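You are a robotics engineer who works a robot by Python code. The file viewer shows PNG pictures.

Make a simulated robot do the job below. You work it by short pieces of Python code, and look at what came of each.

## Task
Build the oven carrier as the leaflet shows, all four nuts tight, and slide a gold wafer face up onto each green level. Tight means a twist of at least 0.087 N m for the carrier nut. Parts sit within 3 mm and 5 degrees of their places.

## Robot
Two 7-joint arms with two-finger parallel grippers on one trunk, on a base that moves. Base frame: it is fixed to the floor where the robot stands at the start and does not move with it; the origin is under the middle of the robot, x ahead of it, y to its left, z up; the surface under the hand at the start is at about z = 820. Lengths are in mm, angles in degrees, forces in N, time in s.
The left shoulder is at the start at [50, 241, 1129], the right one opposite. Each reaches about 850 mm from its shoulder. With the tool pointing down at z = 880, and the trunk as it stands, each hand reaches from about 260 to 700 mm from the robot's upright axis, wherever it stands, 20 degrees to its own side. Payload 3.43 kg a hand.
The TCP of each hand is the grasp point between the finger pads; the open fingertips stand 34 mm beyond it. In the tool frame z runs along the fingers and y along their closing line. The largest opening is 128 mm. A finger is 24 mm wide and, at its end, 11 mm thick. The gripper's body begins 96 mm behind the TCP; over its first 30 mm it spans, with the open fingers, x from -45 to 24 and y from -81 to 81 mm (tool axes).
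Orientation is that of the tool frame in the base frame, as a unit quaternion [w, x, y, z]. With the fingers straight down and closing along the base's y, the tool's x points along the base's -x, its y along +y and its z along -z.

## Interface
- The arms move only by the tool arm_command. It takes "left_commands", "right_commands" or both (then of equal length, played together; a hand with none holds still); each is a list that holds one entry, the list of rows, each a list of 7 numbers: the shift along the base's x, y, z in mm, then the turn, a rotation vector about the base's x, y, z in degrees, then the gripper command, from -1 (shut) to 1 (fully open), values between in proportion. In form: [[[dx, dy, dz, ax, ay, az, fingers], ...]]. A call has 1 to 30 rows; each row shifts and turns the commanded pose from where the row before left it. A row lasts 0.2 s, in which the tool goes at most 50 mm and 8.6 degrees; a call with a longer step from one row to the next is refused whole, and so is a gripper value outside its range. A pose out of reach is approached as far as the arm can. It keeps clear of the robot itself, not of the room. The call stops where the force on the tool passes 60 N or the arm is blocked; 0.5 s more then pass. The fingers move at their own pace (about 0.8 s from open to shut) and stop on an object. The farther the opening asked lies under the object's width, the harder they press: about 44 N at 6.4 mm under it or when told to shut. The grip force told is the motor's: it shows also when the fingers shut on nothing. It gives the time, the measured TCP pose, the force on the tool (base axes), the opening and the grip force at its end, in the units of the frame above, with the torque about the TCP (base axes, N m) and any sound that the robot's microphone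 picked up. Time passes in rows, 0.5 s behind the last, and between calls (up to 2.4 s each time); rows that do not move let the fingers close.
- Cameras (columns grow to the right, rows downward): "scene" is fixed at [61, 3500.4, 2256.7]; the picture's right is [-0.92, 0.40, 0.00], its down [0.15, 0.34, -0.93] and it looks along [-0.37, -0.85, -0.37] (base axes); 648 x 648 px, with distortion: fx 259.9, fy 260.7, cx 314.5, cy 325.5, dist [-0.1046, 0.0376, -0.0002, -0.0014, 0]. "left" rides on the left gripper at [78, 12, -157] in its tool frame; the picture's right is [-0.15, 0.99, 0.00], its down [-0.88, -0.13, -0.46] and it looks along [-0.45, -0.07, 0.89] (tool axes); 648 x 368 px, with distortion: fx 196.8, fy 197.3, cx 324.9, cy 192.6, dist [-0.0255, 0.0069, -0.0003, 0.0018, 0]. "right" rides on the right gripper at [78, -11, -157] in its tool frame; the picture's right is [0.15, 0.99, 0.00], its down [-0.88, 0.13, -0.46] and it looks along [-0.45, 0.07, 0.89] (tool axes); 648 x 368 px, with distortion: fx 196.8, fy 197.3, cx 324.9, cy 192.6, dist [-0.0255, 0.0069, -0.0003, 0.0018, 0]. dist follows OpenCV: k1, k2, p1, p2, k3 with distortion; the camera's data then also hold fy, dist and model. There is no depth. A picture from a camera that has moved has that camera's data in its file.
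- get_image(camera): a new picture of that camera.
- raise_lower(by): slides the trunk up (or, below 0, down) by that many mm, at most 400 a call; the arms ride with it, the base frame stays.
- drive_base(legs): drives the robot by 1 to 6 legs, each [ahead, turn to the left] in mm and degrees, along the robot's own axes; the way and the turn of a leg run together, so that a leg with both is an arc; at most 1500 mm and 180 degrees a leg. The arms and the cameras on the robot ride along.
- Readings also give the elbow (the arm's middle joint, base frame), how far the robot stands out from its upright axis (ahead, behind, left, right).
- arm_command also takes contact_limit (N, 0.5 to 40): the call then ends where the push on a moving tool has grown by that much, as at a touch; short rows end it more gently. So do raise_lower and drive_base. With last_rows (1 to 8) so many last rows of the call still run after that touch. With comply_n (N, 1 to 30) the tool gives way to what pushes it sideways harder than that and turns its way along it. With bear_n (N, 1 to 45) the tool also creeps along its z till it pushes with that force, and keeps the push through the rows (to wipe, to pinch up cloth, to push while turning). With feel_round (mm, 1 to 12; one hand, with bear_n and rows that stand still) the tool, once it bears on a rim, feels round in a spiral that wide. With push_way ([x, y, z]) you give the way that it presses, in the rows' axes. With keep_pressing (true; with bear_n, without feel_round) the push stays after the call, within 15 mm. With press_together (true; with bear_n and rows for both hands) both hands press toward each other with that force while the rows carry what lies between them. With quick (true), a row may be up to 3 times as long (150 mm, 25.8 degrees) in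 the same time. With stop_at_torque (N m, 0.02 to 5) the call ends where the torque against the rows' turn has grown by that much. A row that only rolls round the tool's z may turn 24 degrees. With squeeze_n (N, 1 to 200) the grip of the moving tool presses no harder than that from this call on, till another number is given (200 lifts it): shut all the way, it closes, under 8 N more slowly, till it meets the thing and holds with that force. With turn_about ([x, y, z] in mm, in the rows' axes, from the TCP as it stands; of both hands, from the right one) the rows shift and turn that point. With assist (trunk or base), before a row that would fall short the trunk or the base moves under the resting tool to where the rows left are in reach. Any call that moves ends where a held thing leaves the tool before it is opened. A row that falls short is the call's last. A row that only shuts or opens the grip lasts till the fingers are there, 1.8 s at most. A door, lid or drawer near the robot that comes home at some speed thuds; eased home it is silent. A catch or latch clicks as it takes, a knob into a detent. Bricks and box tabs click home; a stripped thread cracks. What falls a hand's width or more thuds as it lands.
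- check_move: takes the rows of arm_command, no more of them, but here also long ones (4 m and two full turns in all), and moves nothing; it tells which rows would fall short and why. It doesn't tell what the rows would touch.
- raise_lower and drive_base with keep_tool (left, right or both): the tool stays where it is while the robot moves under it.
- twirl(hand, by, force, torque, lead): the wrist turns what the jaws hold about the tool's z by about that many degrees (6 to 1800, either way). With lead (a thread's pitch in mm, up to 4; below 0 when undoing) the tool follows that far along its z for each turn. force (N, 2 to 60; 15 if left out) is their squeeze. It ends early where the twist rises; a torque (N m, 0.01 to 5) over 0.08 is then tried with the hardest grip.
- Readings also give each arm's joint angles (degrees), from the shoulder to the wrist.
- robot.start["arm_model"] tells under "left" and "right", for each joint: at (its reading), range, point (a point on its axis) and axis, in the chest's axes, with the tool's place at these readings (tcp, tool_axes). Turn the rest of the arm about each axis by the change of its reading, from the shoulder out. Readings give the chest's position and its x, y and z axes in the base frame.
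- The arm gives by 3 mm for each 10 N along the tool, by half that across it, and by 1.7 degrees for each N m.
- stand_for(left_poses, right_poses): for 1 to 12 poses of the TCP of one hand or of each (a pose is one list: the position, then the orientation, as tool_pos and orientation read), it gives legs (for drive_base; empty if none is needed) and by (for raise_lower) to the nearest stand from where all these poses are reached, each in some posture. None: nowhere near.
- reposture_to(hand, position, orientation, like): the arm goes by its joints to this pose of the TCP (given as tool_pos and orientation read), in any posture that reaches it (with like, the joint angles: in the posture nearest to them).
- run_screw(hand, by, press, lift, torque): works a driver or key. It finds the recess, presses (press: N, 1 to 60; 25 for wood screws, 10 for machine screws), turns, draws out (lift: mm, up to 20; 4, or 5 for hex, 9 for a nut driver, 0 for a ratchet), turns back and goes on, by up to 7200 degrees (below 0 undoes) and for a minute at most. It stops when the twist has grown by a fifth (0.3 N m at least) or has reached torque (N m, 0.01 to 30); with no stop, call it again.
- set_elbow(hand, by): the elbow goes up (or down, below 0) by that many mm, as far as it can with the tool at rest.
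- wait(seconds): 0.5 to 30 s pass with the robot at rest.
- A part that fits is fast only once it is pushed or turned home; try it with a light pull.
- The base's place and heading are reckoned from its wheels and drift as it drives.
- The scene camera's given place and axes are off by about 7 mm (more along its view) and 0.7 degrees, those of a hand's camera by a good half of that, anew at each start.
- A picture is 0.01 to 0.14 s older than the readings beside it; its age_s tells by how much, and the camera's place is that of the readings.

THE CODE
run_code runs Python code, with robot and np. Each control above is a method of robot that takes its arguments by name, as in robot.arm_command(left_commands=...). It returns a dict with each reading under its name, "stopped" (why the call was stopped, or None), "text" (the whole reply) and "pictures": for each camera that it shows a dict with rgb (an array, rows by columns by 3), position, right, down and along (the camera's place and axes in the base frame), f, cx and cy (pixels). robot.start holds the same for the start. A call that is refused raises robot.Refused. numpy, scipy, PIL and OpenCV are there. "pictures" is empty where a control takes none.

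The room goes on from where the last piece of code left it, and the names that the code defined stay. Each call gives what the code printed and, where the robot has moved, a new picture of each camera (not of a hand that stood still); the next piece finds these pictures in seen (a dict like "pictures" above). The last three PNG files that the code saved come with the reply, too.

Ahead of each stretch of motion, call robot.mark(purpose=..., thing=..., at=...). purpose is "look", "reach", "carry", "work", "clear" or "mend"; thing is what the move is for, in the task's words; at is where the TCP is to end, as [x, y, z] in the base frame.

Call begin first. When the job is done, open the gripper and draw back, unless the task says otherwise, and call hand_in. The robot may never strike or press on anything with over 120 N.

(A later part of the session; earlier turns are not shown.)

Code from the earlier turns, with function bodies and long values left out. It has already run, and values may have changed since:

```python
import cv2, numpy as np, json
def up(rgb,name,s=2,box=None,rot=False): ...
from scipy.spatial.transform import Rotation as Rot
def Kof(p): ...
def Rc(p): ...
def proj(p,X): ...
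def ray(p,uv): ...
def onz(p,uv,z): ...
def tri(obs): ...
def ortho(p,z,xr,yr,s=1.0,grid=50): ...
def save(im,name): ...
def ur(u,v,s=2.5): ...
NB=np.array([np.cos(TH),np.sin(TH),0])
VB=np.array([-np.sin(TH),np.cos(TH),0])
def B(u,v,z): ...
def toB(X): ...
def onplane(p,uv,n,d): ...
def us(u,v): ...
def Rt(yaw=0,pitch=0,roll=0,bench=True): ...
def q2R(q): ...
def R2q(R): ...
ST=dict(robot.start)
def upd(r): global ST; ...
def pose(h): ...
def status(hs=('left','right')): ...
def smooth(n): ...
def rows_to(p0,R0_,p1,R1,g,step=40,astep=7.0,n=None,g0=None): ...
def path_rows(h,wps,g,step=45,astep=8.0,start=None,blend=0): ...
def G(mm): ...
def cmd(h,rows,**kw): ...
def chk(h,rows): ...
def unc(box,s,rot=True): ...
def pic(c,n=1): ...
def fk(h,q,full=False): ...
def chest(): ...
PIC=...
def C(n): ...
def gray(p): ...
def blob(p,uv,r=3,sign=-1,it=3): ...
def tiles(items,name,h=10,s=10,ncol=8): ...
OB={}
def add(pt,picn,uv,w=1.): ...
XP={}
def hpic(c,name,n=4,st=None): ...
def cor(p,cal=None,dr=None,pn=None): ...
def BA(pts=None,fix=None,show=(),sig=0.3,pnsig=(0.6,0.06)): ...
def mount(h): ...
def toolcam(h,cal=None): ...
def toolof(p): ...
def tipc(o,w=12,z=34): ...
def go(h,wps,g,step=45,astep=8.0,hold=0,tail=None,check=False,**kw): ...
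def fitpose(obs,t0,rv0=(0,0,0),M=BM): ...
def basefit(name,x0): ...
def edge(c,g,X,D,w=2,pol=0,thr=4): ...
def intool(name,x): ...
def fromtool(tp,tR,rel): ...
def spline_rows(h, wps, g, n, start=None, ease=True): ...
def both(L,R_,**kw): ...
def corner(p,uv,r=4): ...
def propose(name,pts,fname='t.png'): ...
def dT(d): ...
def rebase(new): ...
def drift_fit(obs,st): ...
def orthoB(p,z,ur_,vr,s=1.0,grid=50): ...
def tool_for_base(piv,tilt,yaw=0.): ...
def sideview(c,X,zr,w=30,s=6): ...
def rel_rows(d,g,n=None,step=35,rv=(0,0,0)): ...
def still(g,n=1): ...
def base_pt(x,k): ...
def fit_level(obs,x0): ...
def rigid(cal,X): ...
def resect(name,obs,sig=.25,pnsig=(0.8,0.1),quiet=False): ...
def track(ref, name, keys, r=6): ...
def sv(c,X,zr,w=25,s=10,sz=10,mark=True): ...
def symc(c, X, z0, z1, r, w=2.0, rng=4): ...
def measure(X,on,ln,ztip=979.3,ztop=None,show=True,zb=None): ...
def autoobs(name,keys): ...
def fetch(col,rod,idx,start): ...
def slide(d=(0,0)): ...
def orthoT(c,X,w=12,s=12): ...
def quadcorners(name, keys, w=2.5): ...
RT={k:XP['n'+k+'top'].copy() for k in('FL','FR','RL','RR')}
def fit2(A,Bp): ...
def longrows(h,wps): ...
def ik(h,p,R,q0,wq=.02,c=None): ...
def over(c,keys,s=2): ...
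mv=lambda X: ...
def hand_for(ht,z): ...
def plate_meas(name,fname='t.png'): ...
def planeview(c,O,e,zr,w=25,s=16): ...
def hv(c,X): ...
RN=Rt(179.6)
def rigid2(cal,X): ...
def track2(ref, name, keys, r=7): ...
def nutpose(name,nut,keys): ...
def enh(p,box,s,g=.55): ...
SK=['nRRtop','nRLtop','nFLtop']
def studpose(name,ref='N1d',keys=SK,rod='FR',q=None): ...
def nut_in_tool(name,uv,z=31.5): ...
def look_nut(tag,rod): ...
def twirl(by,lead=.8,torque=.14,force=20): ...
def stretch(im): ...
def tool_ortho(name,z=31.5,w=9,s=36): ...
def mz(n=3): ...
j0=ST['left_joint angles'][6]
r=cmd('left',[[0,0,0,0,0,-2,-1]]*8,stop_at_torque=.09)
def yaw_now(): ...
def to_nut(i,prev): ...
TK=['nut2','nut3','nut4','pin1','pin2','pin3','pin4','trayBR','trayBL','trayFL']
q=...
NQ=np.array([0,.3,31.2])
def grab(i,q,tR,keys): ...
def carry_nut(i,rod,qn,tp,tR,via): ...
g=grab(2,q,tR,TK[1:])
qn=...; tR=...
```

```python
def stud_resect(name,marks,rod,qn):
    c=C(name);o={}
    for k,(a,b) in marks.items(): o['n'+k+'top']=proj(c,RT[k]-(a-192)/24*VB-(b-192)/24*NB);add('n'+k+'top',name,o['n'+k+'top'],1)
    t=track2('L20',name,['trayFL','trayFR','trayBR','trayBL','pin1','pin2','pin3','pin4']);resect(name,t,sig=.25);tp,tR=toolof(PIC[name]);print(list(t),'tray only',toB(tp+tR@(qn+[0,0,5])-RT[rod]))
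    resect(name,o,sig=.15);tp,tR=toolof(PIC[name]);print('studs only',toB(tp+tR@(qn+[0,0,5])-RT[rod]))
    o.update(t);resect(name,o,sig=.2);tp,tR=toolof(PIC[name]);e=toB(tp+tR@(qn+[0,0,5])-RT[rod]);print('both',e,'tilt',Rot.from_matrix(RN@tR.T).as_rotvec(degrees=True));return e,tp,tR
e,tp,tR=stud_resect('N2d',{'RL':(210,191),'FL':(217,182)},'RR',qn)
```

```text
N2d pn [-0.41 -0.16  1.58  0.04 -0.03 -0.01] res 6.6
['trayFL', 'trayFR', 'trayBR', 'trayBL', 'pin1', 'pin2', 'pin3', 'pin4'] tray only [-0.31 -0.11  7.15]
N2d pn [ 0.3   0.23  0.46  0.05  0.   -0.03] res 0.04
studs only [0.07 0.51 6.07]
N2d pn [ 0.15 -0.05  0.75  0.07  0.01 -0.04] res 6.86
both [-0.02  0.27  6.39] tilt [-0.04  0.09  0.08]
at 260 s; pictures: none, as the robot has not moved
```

```python
def start_nut(i,rod,e,qn,ang=200):
    n=int(np.ceil(e[2]-3)/1.5)
    rows=[[*map(float,B(-e[0],-e[1],-1.5)),0,0,0,-1]]+[[0,0,-1.5,0,0,0,-1]]*max(n-1,0)+[[0,0,-1,0,0,0,-1]]*12
    r=cmd('left',rows,contact_limit=3);status(['left'])
    hpic('left',f'N{i}e',6);tp,tR=studpose(f'N{i}e',f'N{i}d',[k for k in SK+['nFRtop'] if f'N{i}d' in OB[k]],rod,qn)
    e2=toB(tp+tR@(qn+[0,0,5])-RT[rod])
    if not r['stopped'] or np.hypot(*e2[:2])>1.1 or e2[2]>-.8: print('check',e2);return False
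    robot.mark(purpose='work',thing=f'nut {i} (run it down and tighten)',at=list(map(float,tp-[0,0,4])))
    p,R=pose('left');ta=list(map(float,R@np.array([qn[0],0,34.])))
    r=cmd('left',still(-1,2)+[[0,0,0,0,0,-20,-1]]*(ang//20)+still(-1,2),bear_n=3,turn_about=ta,stop_at_torque=.15);status(['left']);print(ST['left_mean force'])
    return not r['stopped']
ok=start_nut(2,'RR',e,qn);print(ok)
look_nut('2f','RR')
```

```text
STOPPED stopped in row 9 (left hand): the force on the tool changed by as much as was asked; the commanded pose now lies on the row's line, as far along as the tool got
left B [ 571.14  468.65 1013.1 ] z [-0. -0. -1.] x [ 1.   -0.01 -0.  ] F [ 0.21 -0.23  0.9 ] M [-0.03, 0.02, 0.01] open 9.3 gf 26.4 q [104.9, 21.7, -93.6, 97.9, -76.1, 90.1, 72.6]
t 262.6 stopped stopped in row 9 (left hand): the force on the tool changed by as much as was asked; the commanded pose now lies on the row's line, as far along as the tool got base [292.7, 306.7, -21.2] chest [293.0, 304.3, 1169.3]
N2e ['nRLtop'] pn [ 0.39 -0.06 -0.11 -0.01 -0.02 -0.01] tool axis at nut - rod tip [ 1.21 -0.02 -1.98] ('nut bottom - tip', array([ 1.43, -0.53, -1.28]))
check [ 1.43 -0.53 -1.28]
False
O2f pn [-0.18  0.94  0.44  0.11 -0.04  0.11] res 0.42
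at 263 s; pictures: scene, left, r.png
```

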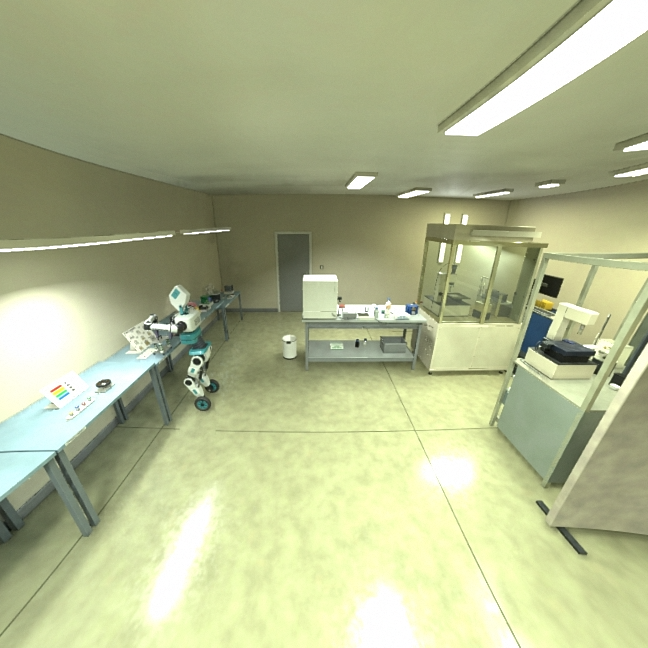

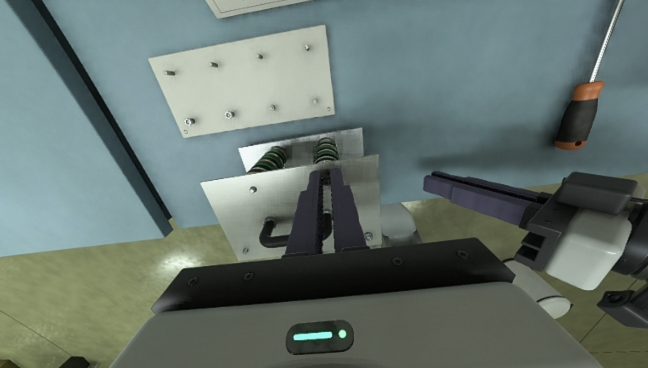

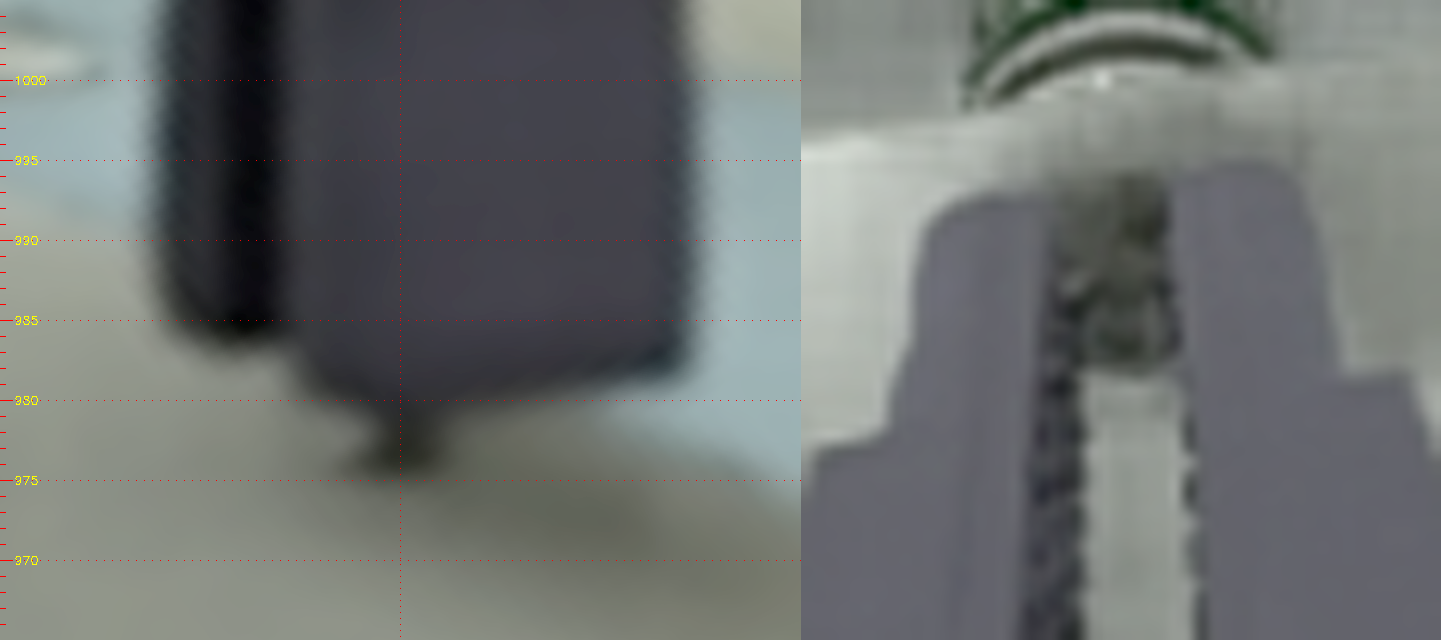

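```python
robot.mark(purpose='mend',thing='nut 2 (centre it on the rod)',at=list(map(float,RT['RR']+[0,0,33.5])))
r=cmd('left',[[*map(float,B(-1.3,.5,1.5)),0,0,0,-1]]+still(-1,1))
def side_off(name,rod):
    c=C(name);tp,_=pose('left');zt=tp[2]-34
    im,e=sv(c,RT[rod],(zt+12,zt+20),26,10,4,False);pr=im.astype(float).mean((0,2));s=np.arange(len(pr))/10-26
    dark=np.median(pr[220:300]);lo=np.median(pr[:25]);hi=np.median(pr[-25:])
    a=s[np.argmax(pr<(lo+dark)/2)];b=s[::-1][np.argmax(pr[::-1]<(hi+dark)/2)];return (a+b)/2,b-a
hpic('left','N2g',6);tp,tR=studpose('N2g','N2d',['nRLtop','nFLtop'],'RR',qn);e=toB(tp+tR@(qn+[0,0,5])-RT['RR'])
look_nut('2g','RR');print(side_off('O2d','RR'),side_off('O2f','RR'),side_off('O2g','RR'))
if np.hypot(*e[:2])<.8: ok=start_nut(2,'RR',np.array([0,0,1.]),qn);print(ok);look_nut('2h','RR')
```

```text
N2g ['nRLtop'] pn [ 0.39 -0.07 -0.12 -0.01 -0.02 -0.01] tool axis at nut - rod tip [ 1.22 -0.13 -2.01] ('nut bottom - tip', array([ 1.44, -0.64, -1.31]))
O2g pn [ 0.12  0.33  1.17  0.1  -0.17  0.02] res 0.36
(np.float64(0.7000000000000011), np.float64(33.8)) (np.float64(1.5500000000000007), np.float64(34.1)) (np.float64(0.7999999999999989), np.float64(34.0))
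at 263 s; pictures: scene, r.png
```

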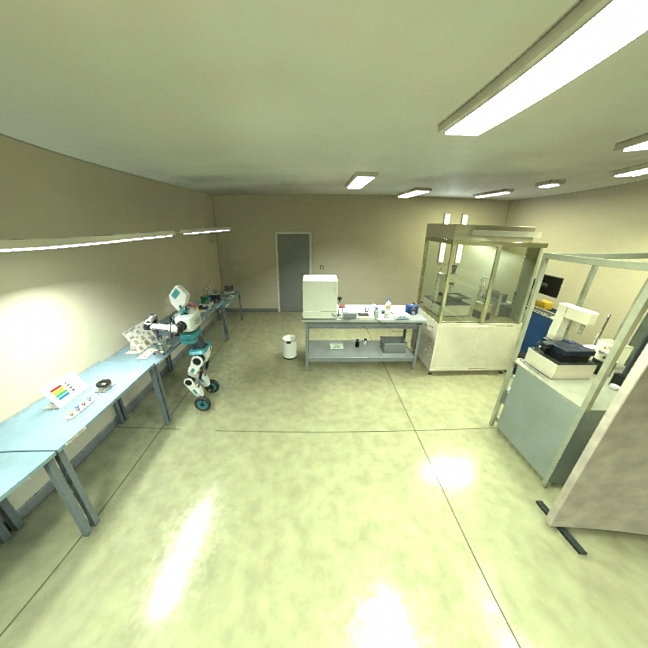

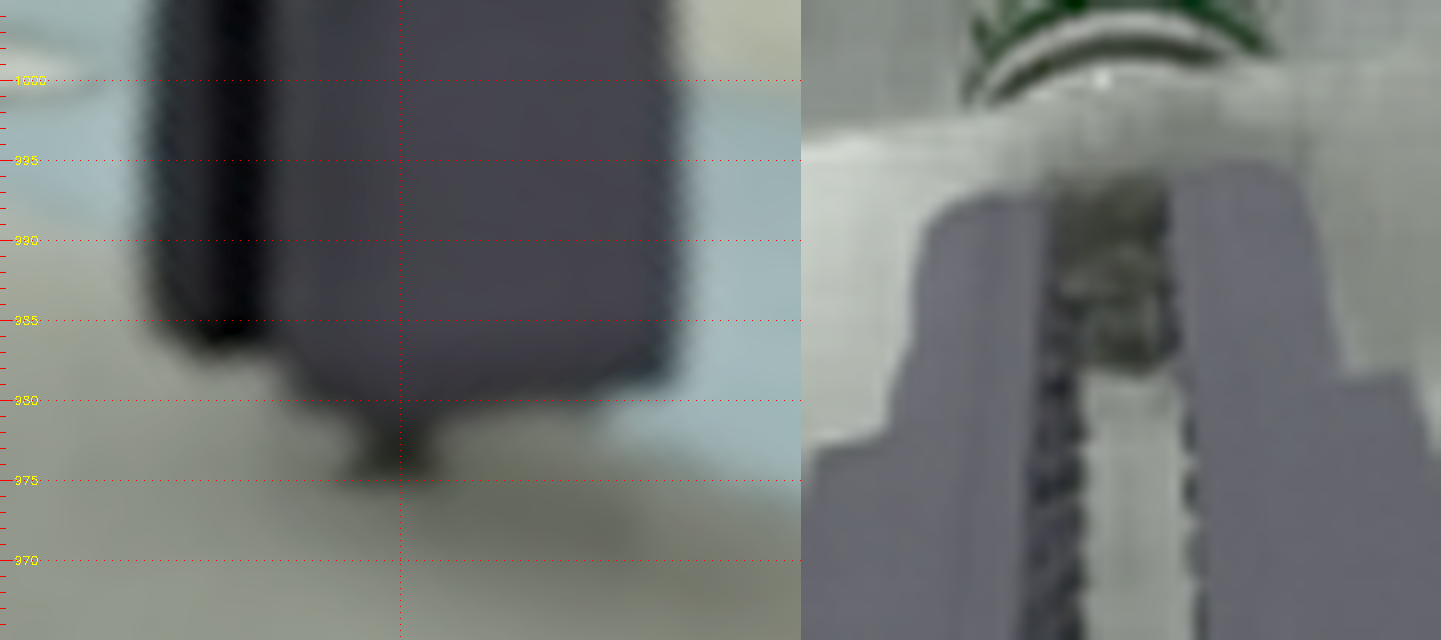

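```python
r=cmd('left',[[0,0,2.5,0,0,0,-1]]+still(-1,2));status(['left'])
hpic('left','N2g',6);tp,tR=studpose('N2g','N2d',['nRLtop','nFLtop'],'RR',qn);e=toB(tp+tR@(qn+[0,0,5])-RT['RR'])
look_nut('2g','RR');print(side_off('O2g','RR'))
if np.hypot(*e[:2])<.8: ok=start_nut(2,'RR',np.array([e[0]*.5,e[1]*.5,1.]),qn);print(ok);look_nut('2h','RR')
```

```text
left B [ 571.22  468.47 1017.3 ] z [-0.  0. -1.] x [ 1.   -0.01 -0.  ] F [-0.89  0.05  0.6 ] M [0.02, -0.02, 0.02] open 9.3 gf 27.1 q [105.3, 21.8, -93.2, 98.0, -75.6, 90.6, 72.8]
t 263.7 stopped None base [292.7, 306.7, -21.2] chest [293.0, 304.3, 1169.4]
N2g ['nRLtop'] pn [-0.26 -0.13 -0.03 -0.01  0.01  0.01] tool axis at nut - rod tip [-0.86  0.83  0.97] ('nut bottom - tip', array([-0.65,  0.33,  1.67]))
O2g pn [ 0.12  0.34  1.22  0.1  -0.18  0.02] res 0.39
(np.float64(-0.3999999999999986), np.float64(34.2))
STOPPED stopped in row 7 (left hand): the force on the tool changed by as much as was asked; the commanded pose now lies on the row's line, as far along as the tool got
left B [ 571.53  469.26 1012.8 ] z [-0. -0. -1.] x [ 1.   -0.01 -0.  ] F [0.23 0.21 0.5 ] M [-0.06, 0.02, -0.02] open 9.3 gf 27.2 q [104.8, 21.8, -93.5, 98.0, -76.1, 90.2, 72.7]
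t 265.6 stopped stopped in row 7 (left hand): the force on the tool changed by as much as was asked; the commanded pose now lies on the row's line, as far along as the tool got base [292.7, 306.7, -21.2] chest [292.9, 304.3, 1169.3]
N2e ['nRLtop'] pn [ 0.27 -1.5  -0.62 -0.06 -0.02 -0.  ] tool axis at nut - rod tip [ 1.15  0.12 -1.45] ('nut bottom - tip', array([ 1.36, -0.39, -0.76]))
check [ 1.36 -0.39 -0.76]
False
O2h pn [-1.33 -0.12  0.55  0.05 -0.35  0.04] res 0.47
at 266 s; pictures: scene, r.png
```

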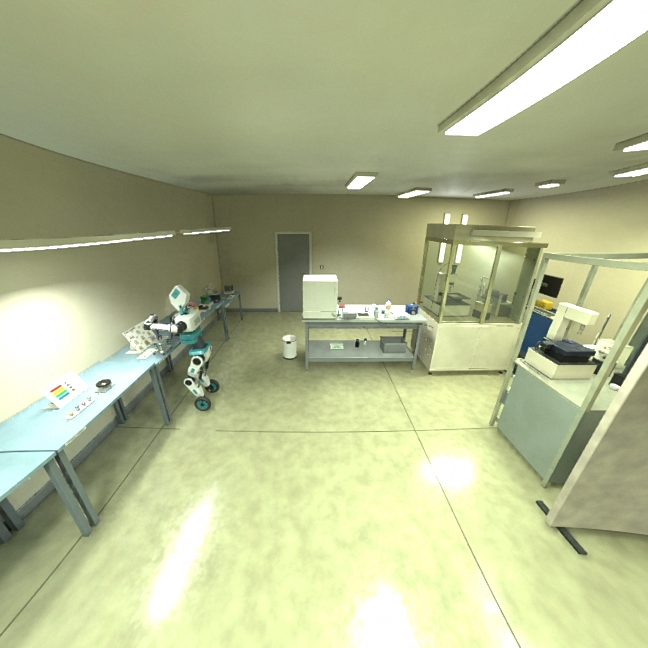

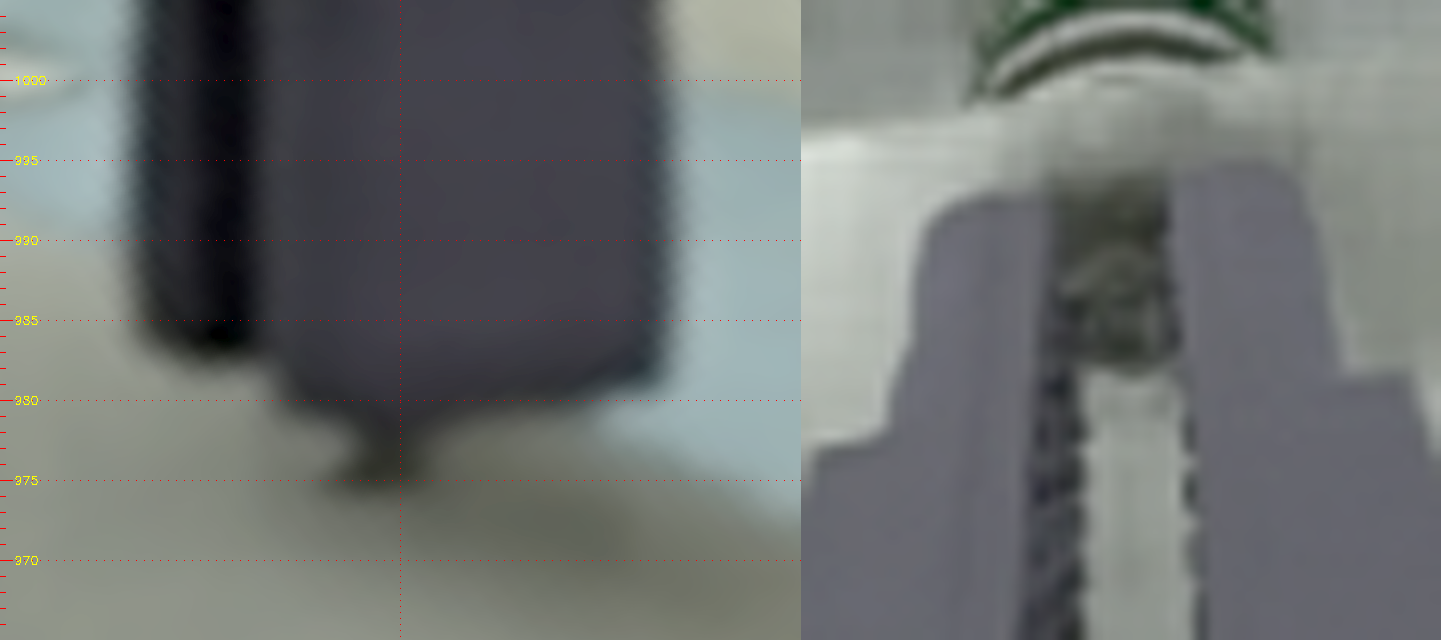

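```python
r=cmd('left',still(-1,3),bear_n=4,feel_round=3)
print([l for l in r['text'].split('\n') if not l.startswith(('left_','right_','trunk','robot x','stands','chest'))]);status(['left'])
hpic('left','N2g',6);tp,tR=studpose('N2g','N2d',['nRLtop','nFLtop'],'RR',qn)
look_nut('2i','RR')
```

```text
STOPPED stopped in row 3 (left hand): it sank and bears again, or is held from two sides; the commanded pose is now the measured one
['clock: 272.5', "left joints allow a turn about the tool's z of: [240.0, -100.0]", 'the left tool went since the first touch: [-0.5, -0.6, 0.0]', 'stopped in row 3 (left hand): it sank and bears again, or is held from two sides; the commanded pose is now the measured one']
left B [ 570.68  467.47 1013.5 ] z [-0.    0.01 -1.  ] x [ 1. -0. -0.] F [ 0.35 -0.06 -0.7 ] M [0.02, 0.01, 0.01] open 9.3 gf 26.3 q [104.9, 21.3, -93.5, 97.7, -76.3, 90.7, 73.2]
t 272.5 stopped stopped in row 3 (left hand): it sank and bears again, or is held from two sides; the commanded pose is now the measured one base [292.6, 306.7, -21.2] chest [293.0, 304.2, 1169.3]
N2g ['nRLtop'] pn [ 0.24 -0.67 -0.41 -0.04 -0.02 -0.  ] tool axis at nut - rod tip [ 0.25  0.45 -2.73] ('nut bottom - tip', array([ 0.46, -0.07, -2.03]))
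O2i pn [ 0.13  0.34  1.3   0.1  -0.2   0.02] res 0.34
at 272 s; pictures: scene, r.png
```

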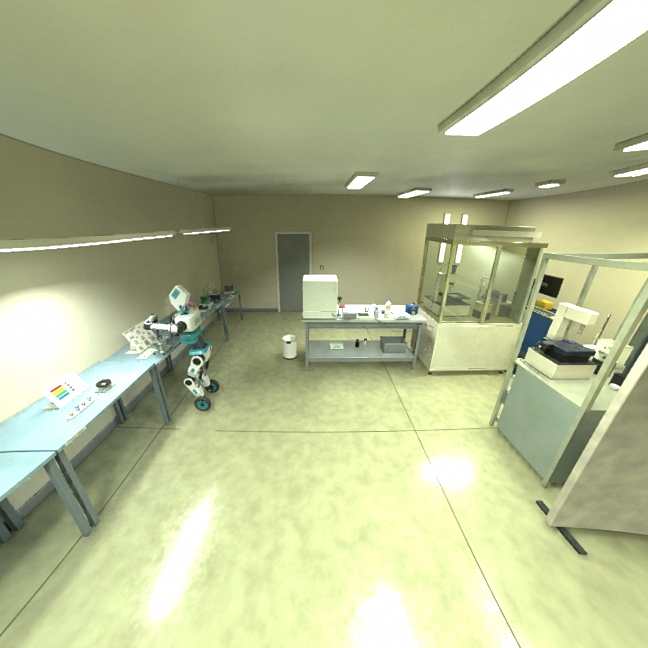

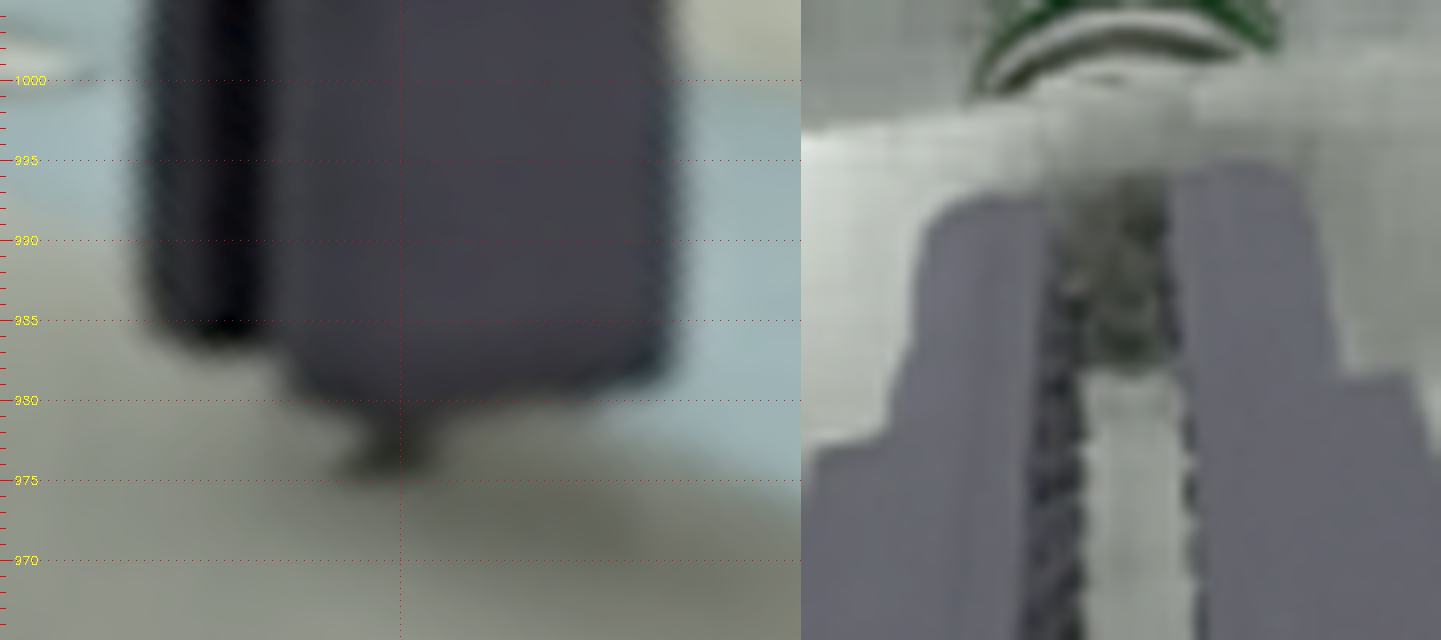

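```python
def first_stroke(i,qn,ang=200):
    p,R=pose('left');ta=list(map(float,R@np.array([qn[0],0,34.])))
    robot.mark(purpose='work',thing=f'nut {i} (run it down and tighten)',at=list(map(float,p-[0,0,4])))
    r=cmd('left',still(-1,2)+[[0,0,0,0,0,-20,-1]]*(ang//20)+still(-1,2),bear_n=3,turn_about=ta,stop_at_torque=.15);status(['left']);print(ST['left_mean force'])
    return not r['stopped']
ok=first_stroke(2,qn)
look_nut('2j','RR')
if ok and np.hypot(*ST['left_mean force'][:2])<7:
    r=twirl(720,lead=.8,torque=.17);look_nut('2k','RR')
```

```text
left B [ 570.77  469.26 1012.3 ] z [-0.01 -0.01 -1.  ] x [-0.94  0.35  0.  ] F [-1.23  0.56  3.1 ] M [0.01, 0.0, 0.0] open 9.3 gf 27.0 q [94.8, 22.0, -81.5, 98.2, -83.6, 98.9, -125.9]
t 275.4 stopped None base [292.7, 306.7, -21.2] chest [292.6, 304.4, 1169.4]
[-1.06, 1.0, 2.7]
O2j pn [-0.13  0.94  0.6   0.12 -0.06  0.1 ] res 0.43
['clock: 319.3', 'fingers rolled: 720.0', 'strokes: 5']
left B [ 570.17  468.88 1010.1 ] z [-0.01 -0.01 -1.  ] x [-0.94  0.35  0.01] F [-1.04 -1.11  0.1 ] M [-0.03, -0.01, 0.01] open 16.0 gf 0.1 q [89.7, 20.9, -75.7, 97.9, -87.6, 103.8, -125.8]
t 319.3 stopped None base [292.7, 306.7, -21.2] chest [293.0, 304.3, 1169.3]
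O2k pn [-0.14  0.92  0.57  0.11 -0.06  0.1 ] res 0.42
at 319 s; pictures: scene, left, r.png
```

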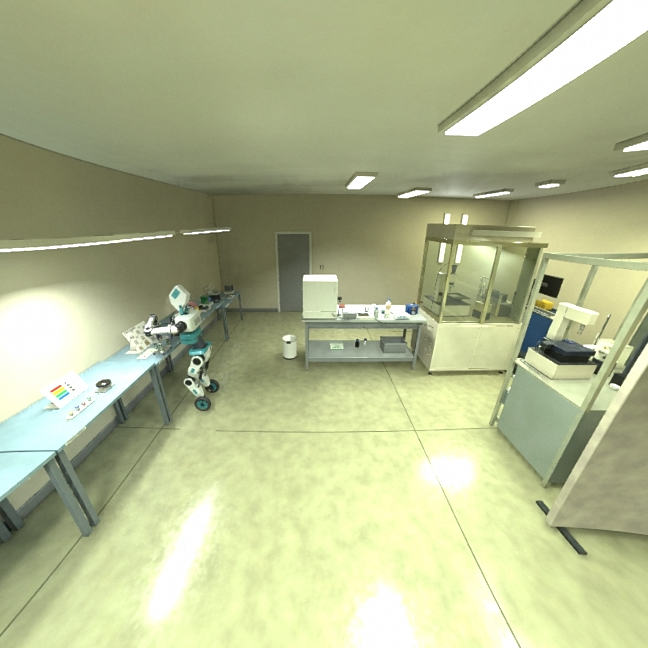

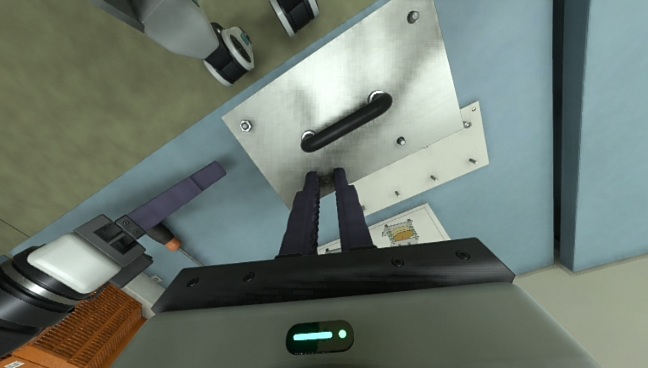

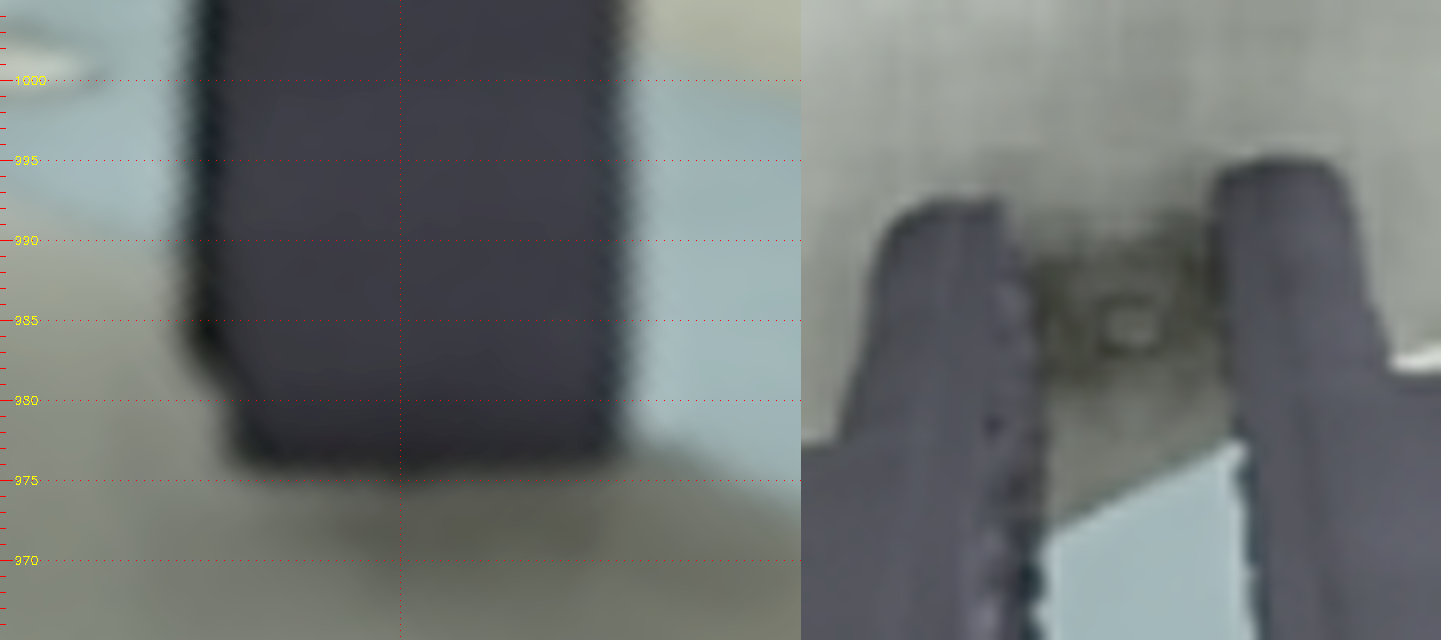

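```python
r=twirl(1080,lead=.8,torque=.17);look_nut('2l','RR')
```

```text
['clock: 376.3', 'fingers rolled: 563.0', 'strokes: 7', 'stopped: the twist at the wrist rose to the torque asked for']
left B [ 571.16  468.88 1007.3 ] z [-0.   -0.01 -1.  ] x [ 0.03 -1.    0.01] F [ 0.44 -0.25 -0.8 ] M [-0.01, 0.0, -0.03] open 16.9 gf 0.2 q [89.4, 21.3, -75.8, 98.7, -88.2, 103.1, -13.4]
t 376.3 stopped the twist at the wrist rose to the torque asked for base [292.7, 306.7, -21.2] chest [293.0, 304.3, 1169.3]
O2l pn [-0.08  0.86  0.8   0.14 -0.09  0.09] res 0.42
at 376 s; pictures: scene, left, r.png
```

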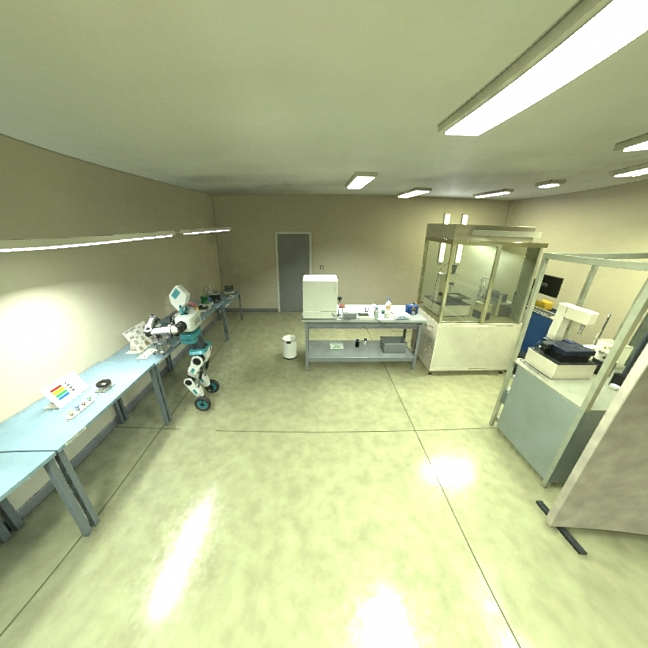

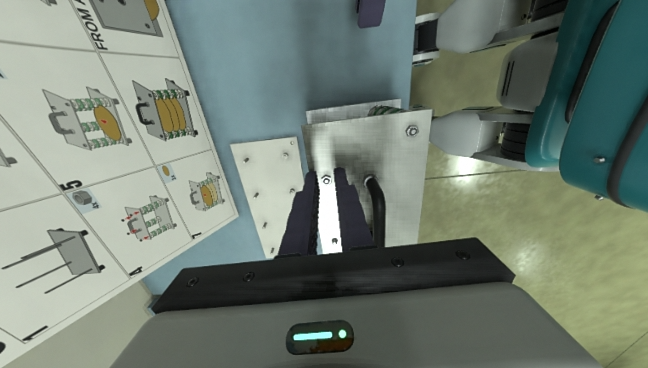

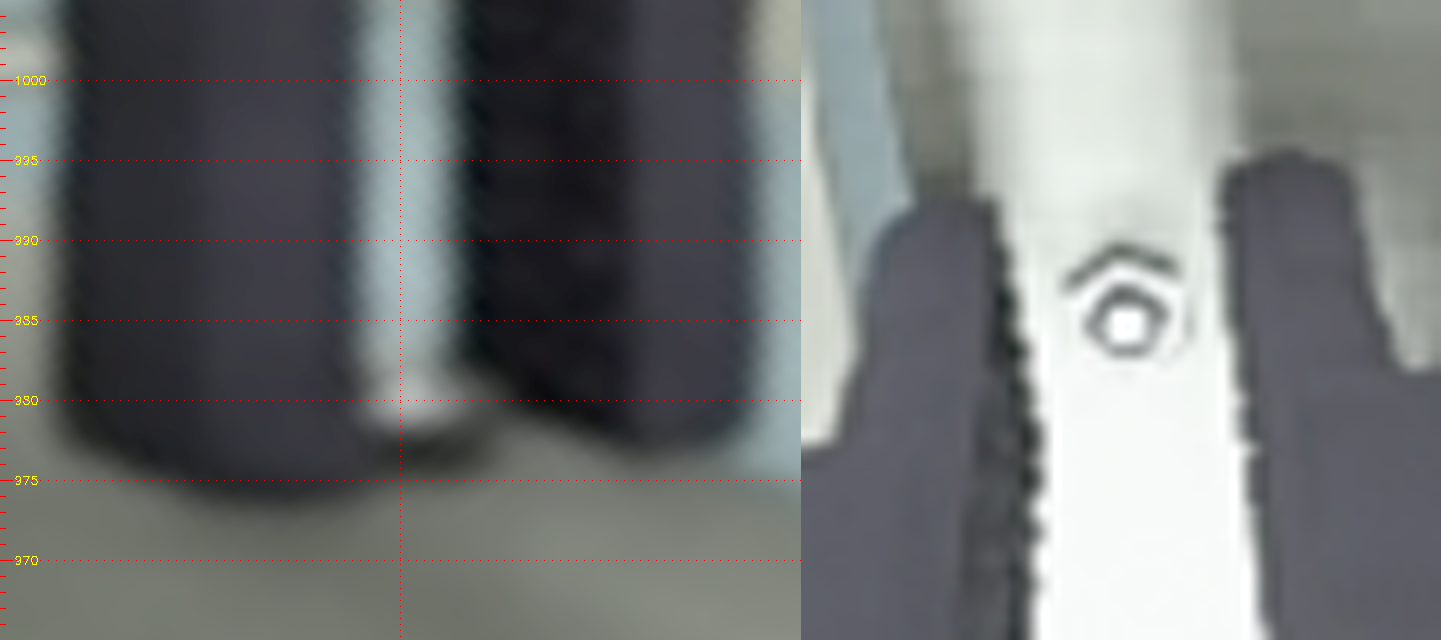

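```python
K3=['nut4','pin1','pin2','pin3','pin4','trayBR','trayBL','trayFL']
def nutpose(name,nut,keys):
    o=track2('N1a',name,[k for k in keys]);o.update(track2('N2a',name,['trayFR','scrR']));resect(name,o,quiet=True);tp,tR=toolof(PIC[name]);q=tR.T@(XP[nut]-tp);print(name,len(o),'pn',PIC[name]['pn'],'nut in tool',q,'tilt',Rot.from_matrix(RN@tR.T).as_rotvec(degrees=True));return q,tp,tR
g=None
if to_nut(3,2):
    hpic('left','N3a',6);q,tp,tR=nutpose('N3a','nut3',K3);c=C('N3a')
    save(np.hstack([orthoT(c,XP[k],10,18) for k in('nut3','nut4','pin1')]),'t2.png')
    o3=track2('N2a','N3a',[]) ;X=XP['nut3'];u=proj(c,X);patch=gray(c)[int(u[1])-3:int(u[1])+4,int(u[0])-3:int(u[0])+4];print('dark at nut',patch.mean())
    if np.hypot(*q[:2])<4 and patch.mean()<75: g=grab(3,q,tR,K3)
if g and 8.5<ST['left_opening']<10:
    qn,tp,tR=g
    if carry_nut(3,'RL',qn,tp,tR,[B(622,596,1038)]):
        resect('O3d',track('O15','O3d',['ncFR','nRLtop','pin2','pin3']))
        c=C('N3d');save(np.vstack([np.hstack([orthoT(c,RT[k],8,24) for k in('RR','RL','FL','FR')])]),'t.png')
        c=C('O3d');save(np.hstack([planeview(c,RT['RL'],hv(c,RT['RL']),(965,1005),25,16),tool_ortho('N3d',31.2,12.0,26.67)[:640]]),'r.png');print(toB(hv(c,RT['RL'])))
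```

```text
left B [645.66 615.57 881.8 ] z [ 0.01 -0.   -1.  ] x [ 1.   -0.    0.01] F [ 0.46 -0.56 -1.1 ] M [0.01, 0.0, 0.0] open 20.0 gf 0.1 q [88.7, 37.8, -96.4, 89.3, -91.2, 82.6, 48.7]
t 381.3 stopped None base [292.7, 306.7, -21.2] chest [292.6, 303.8, 1164.2]
N3a 7 pn [ 0.24 -1.21 -0.39  0.1  -0.14  0.05] nut in tool [-0.21  0.18 41.35] tilt [ 0.04  0.54 -0.19]
dark at nut 60.16326530612245
N3b 6 pn [-0.62 -0.61 -0.36  0.03 -0.03  0.09] nut in tool [-1.35  0.2  30.86] tilt [ 0.08  0.35 -0.28]
at 383 s; pictures: scene, left, t2.png
```

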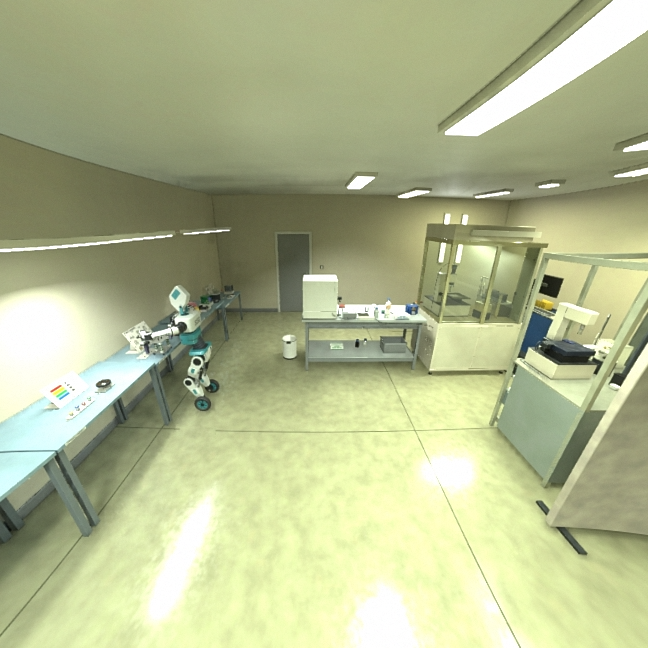

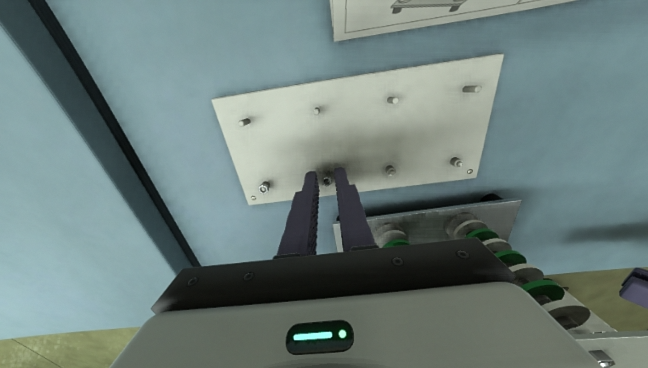

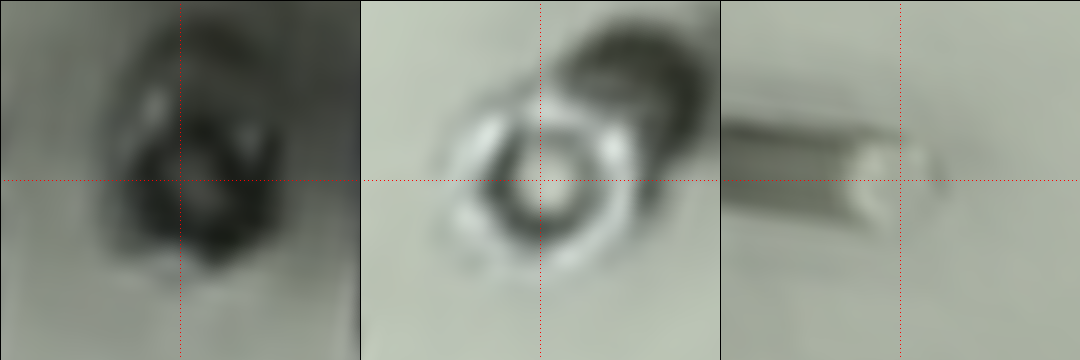

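```python
r=cmd('left',still(-1),squeeze_n=25);status(['left']);hpic('left','N3c',6);qn,tp,tR=nutpose('N3c','nut3',K3)
if 8.5<ST['left_opening']<10 and carry_nut(3,'RL',qn,tp,tR,[B(622,596,1038)]):
    resect('O3d',track('O15','O3d',['ncFR','nRLtop','pin2','pin3']))
    c=C('N3d');save(np.vstack([np.hstack([orthoT(c,RT[k],8,24) for k in('RR','RL','FL','FR')])]),'t.png')
    c=C('O3d');save(np.hstack([planeview(c,RT['RL'],hv(c,RT['RL']),(965,1005),25,16),tool_ortho('N3d',31.2,12.0,26.67)[:640]]),'r.png');print(toB(hv(c,RT['RL'])))
```

```text
left B [647.13 614.69 872.8 ] z [ 0.  0. -1.] x [ 1. -0.  0.] F [-0.6  -0.37  0.3 ] M [-0.01, -0.01, -0.01] open 9.2 gf 26.4 q [87.7, 37.4, -96.8, 88.5, -91.9, 81.7, 48.5]
t 383.6 stopped None base [292.7, 306.7, -21.2] chest [292.6, 303.8, 1164.2]
N3c 6 pn [-0.57 -0.52 -0.22  0.05 -0.03  0.09] nut in tool [-1.36  0.37 31.1 ] tilt [ 0.06  0.36 -0.27]
left B [ 571.73  551.74 1021.8 ] z [ 0.  0. -1.] x [ 1.   -0.01  0.  ] F [0.03 0.67 0.4 ] M [-0.02, -0.02, 0.0] open 9.2 gf 26.8 q [101.6, 35.6, -87.1, 103.6, -78.5, 97.1, 65.5]
t 386.5 stopped None base [292.7, 306.7, -21.2] chest [292.6, 303.8, 1164.2]
O3d pn [-0.12  0.91  0.64  0.12 -0.07  0.1 ] res 0.45
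[ 0.93 -0.38  0.  ]
at 387 s; pictures: scene, left, t.png, r.png
```

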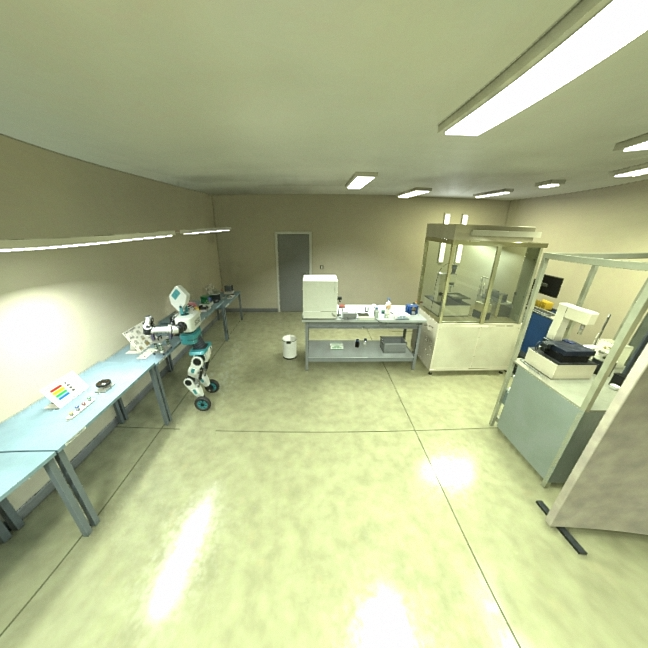

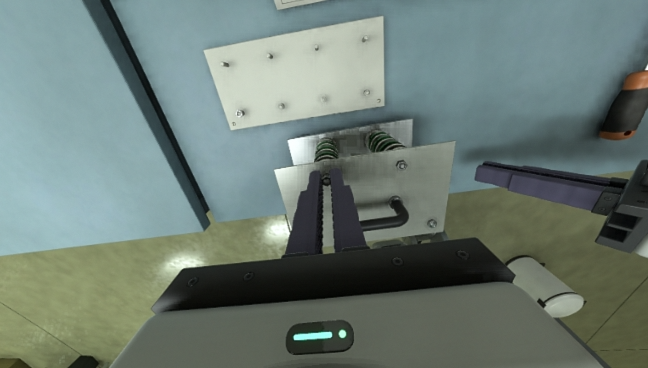

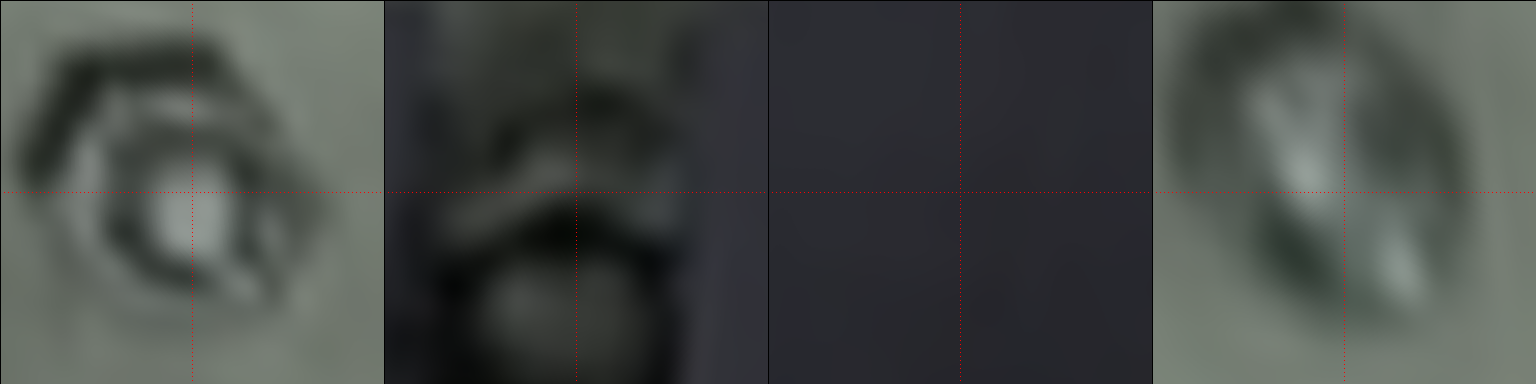

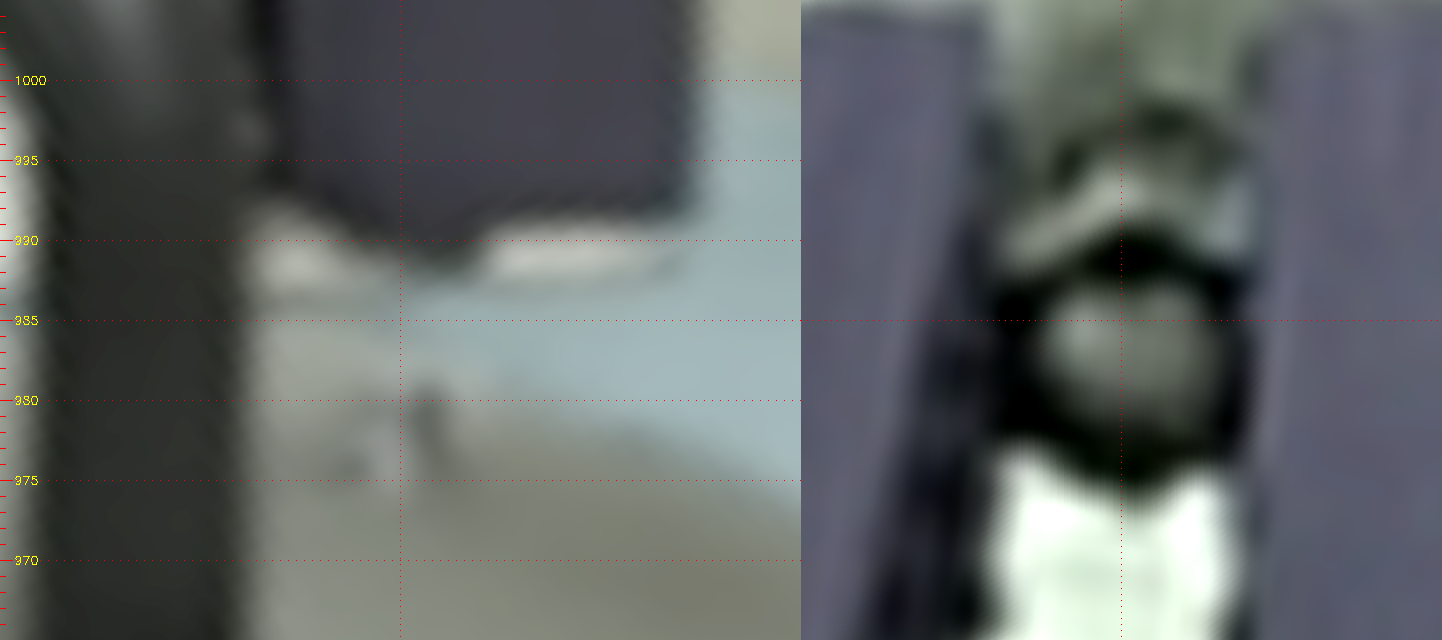

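```python
import inspect
status()
print(qn)
```

```text
left B [ 571.73  551.74 1021.8 ] z [ 0.  0. -1.] x [ 1.   -0.01  0.  ] F [0.03 0.67 0.4 ] M [-0.02, -0.02, 0.0] open 9.2 gf 26.8 q [101.6, 35.6, -87.1, 103.6, -78.5, 97.1, 65.5]
right B [508.5  295.06 919.7 ] z [-0.    0.54 -0.84] x [-1.   -0.01 -0.  ] F [-0.63 -0.06 -0.4 ] M [-0.01, -0.05, 0.0] open 8.0 gf 0.0 q [88.2, 62.8, -98.0, 127.8, -81.9, 52.9, -118.0]
t 386.5 stopped None base [292.7, 306.7, -21.2] chest [292.6, 303.8, 1164.2]
[-1.36  0.37 31.1 ]
at 387 s; pictures: none, as the robot has not moved
```

```python
e,tp,tR=stud_resect('N3d',{'RR':(193,210)},'RL',qn)
c=C('O3d');save(np.hstack([planeview(c,RT['RL'],hv(c,RT['RL']),(965,1005),25,16),cv2.resize(enh(PIC['N3d'],(300,155,352,207),16),(640,640))]),'r.png')
up(PIC['N3d']['rgb'],'n.png',2)
```

```text
N3d pn [ 0.8  -0.67  0.36 -0.01 -0.08 -0.06] res 3.25
['trayFL', 'trayFR', 'trayBL', 'pin2', 'pin4'] tray only [ 0.81 -0.35  7.12]
N3d pn [ 0.46 -0.23 -0.18 -0.01 -0.03  0.01] res 0.02
studs only [ 0.17 -0.25  6.64]
N3d pn [ 0.63 -0.36  0.44 -0.04 -0.1  -0.11] res 3.29
both [ 0.64 -0.13  7.15] tilt [0.02 0.12 0.39]
at 387 s; pictures: r.png, n.png
```

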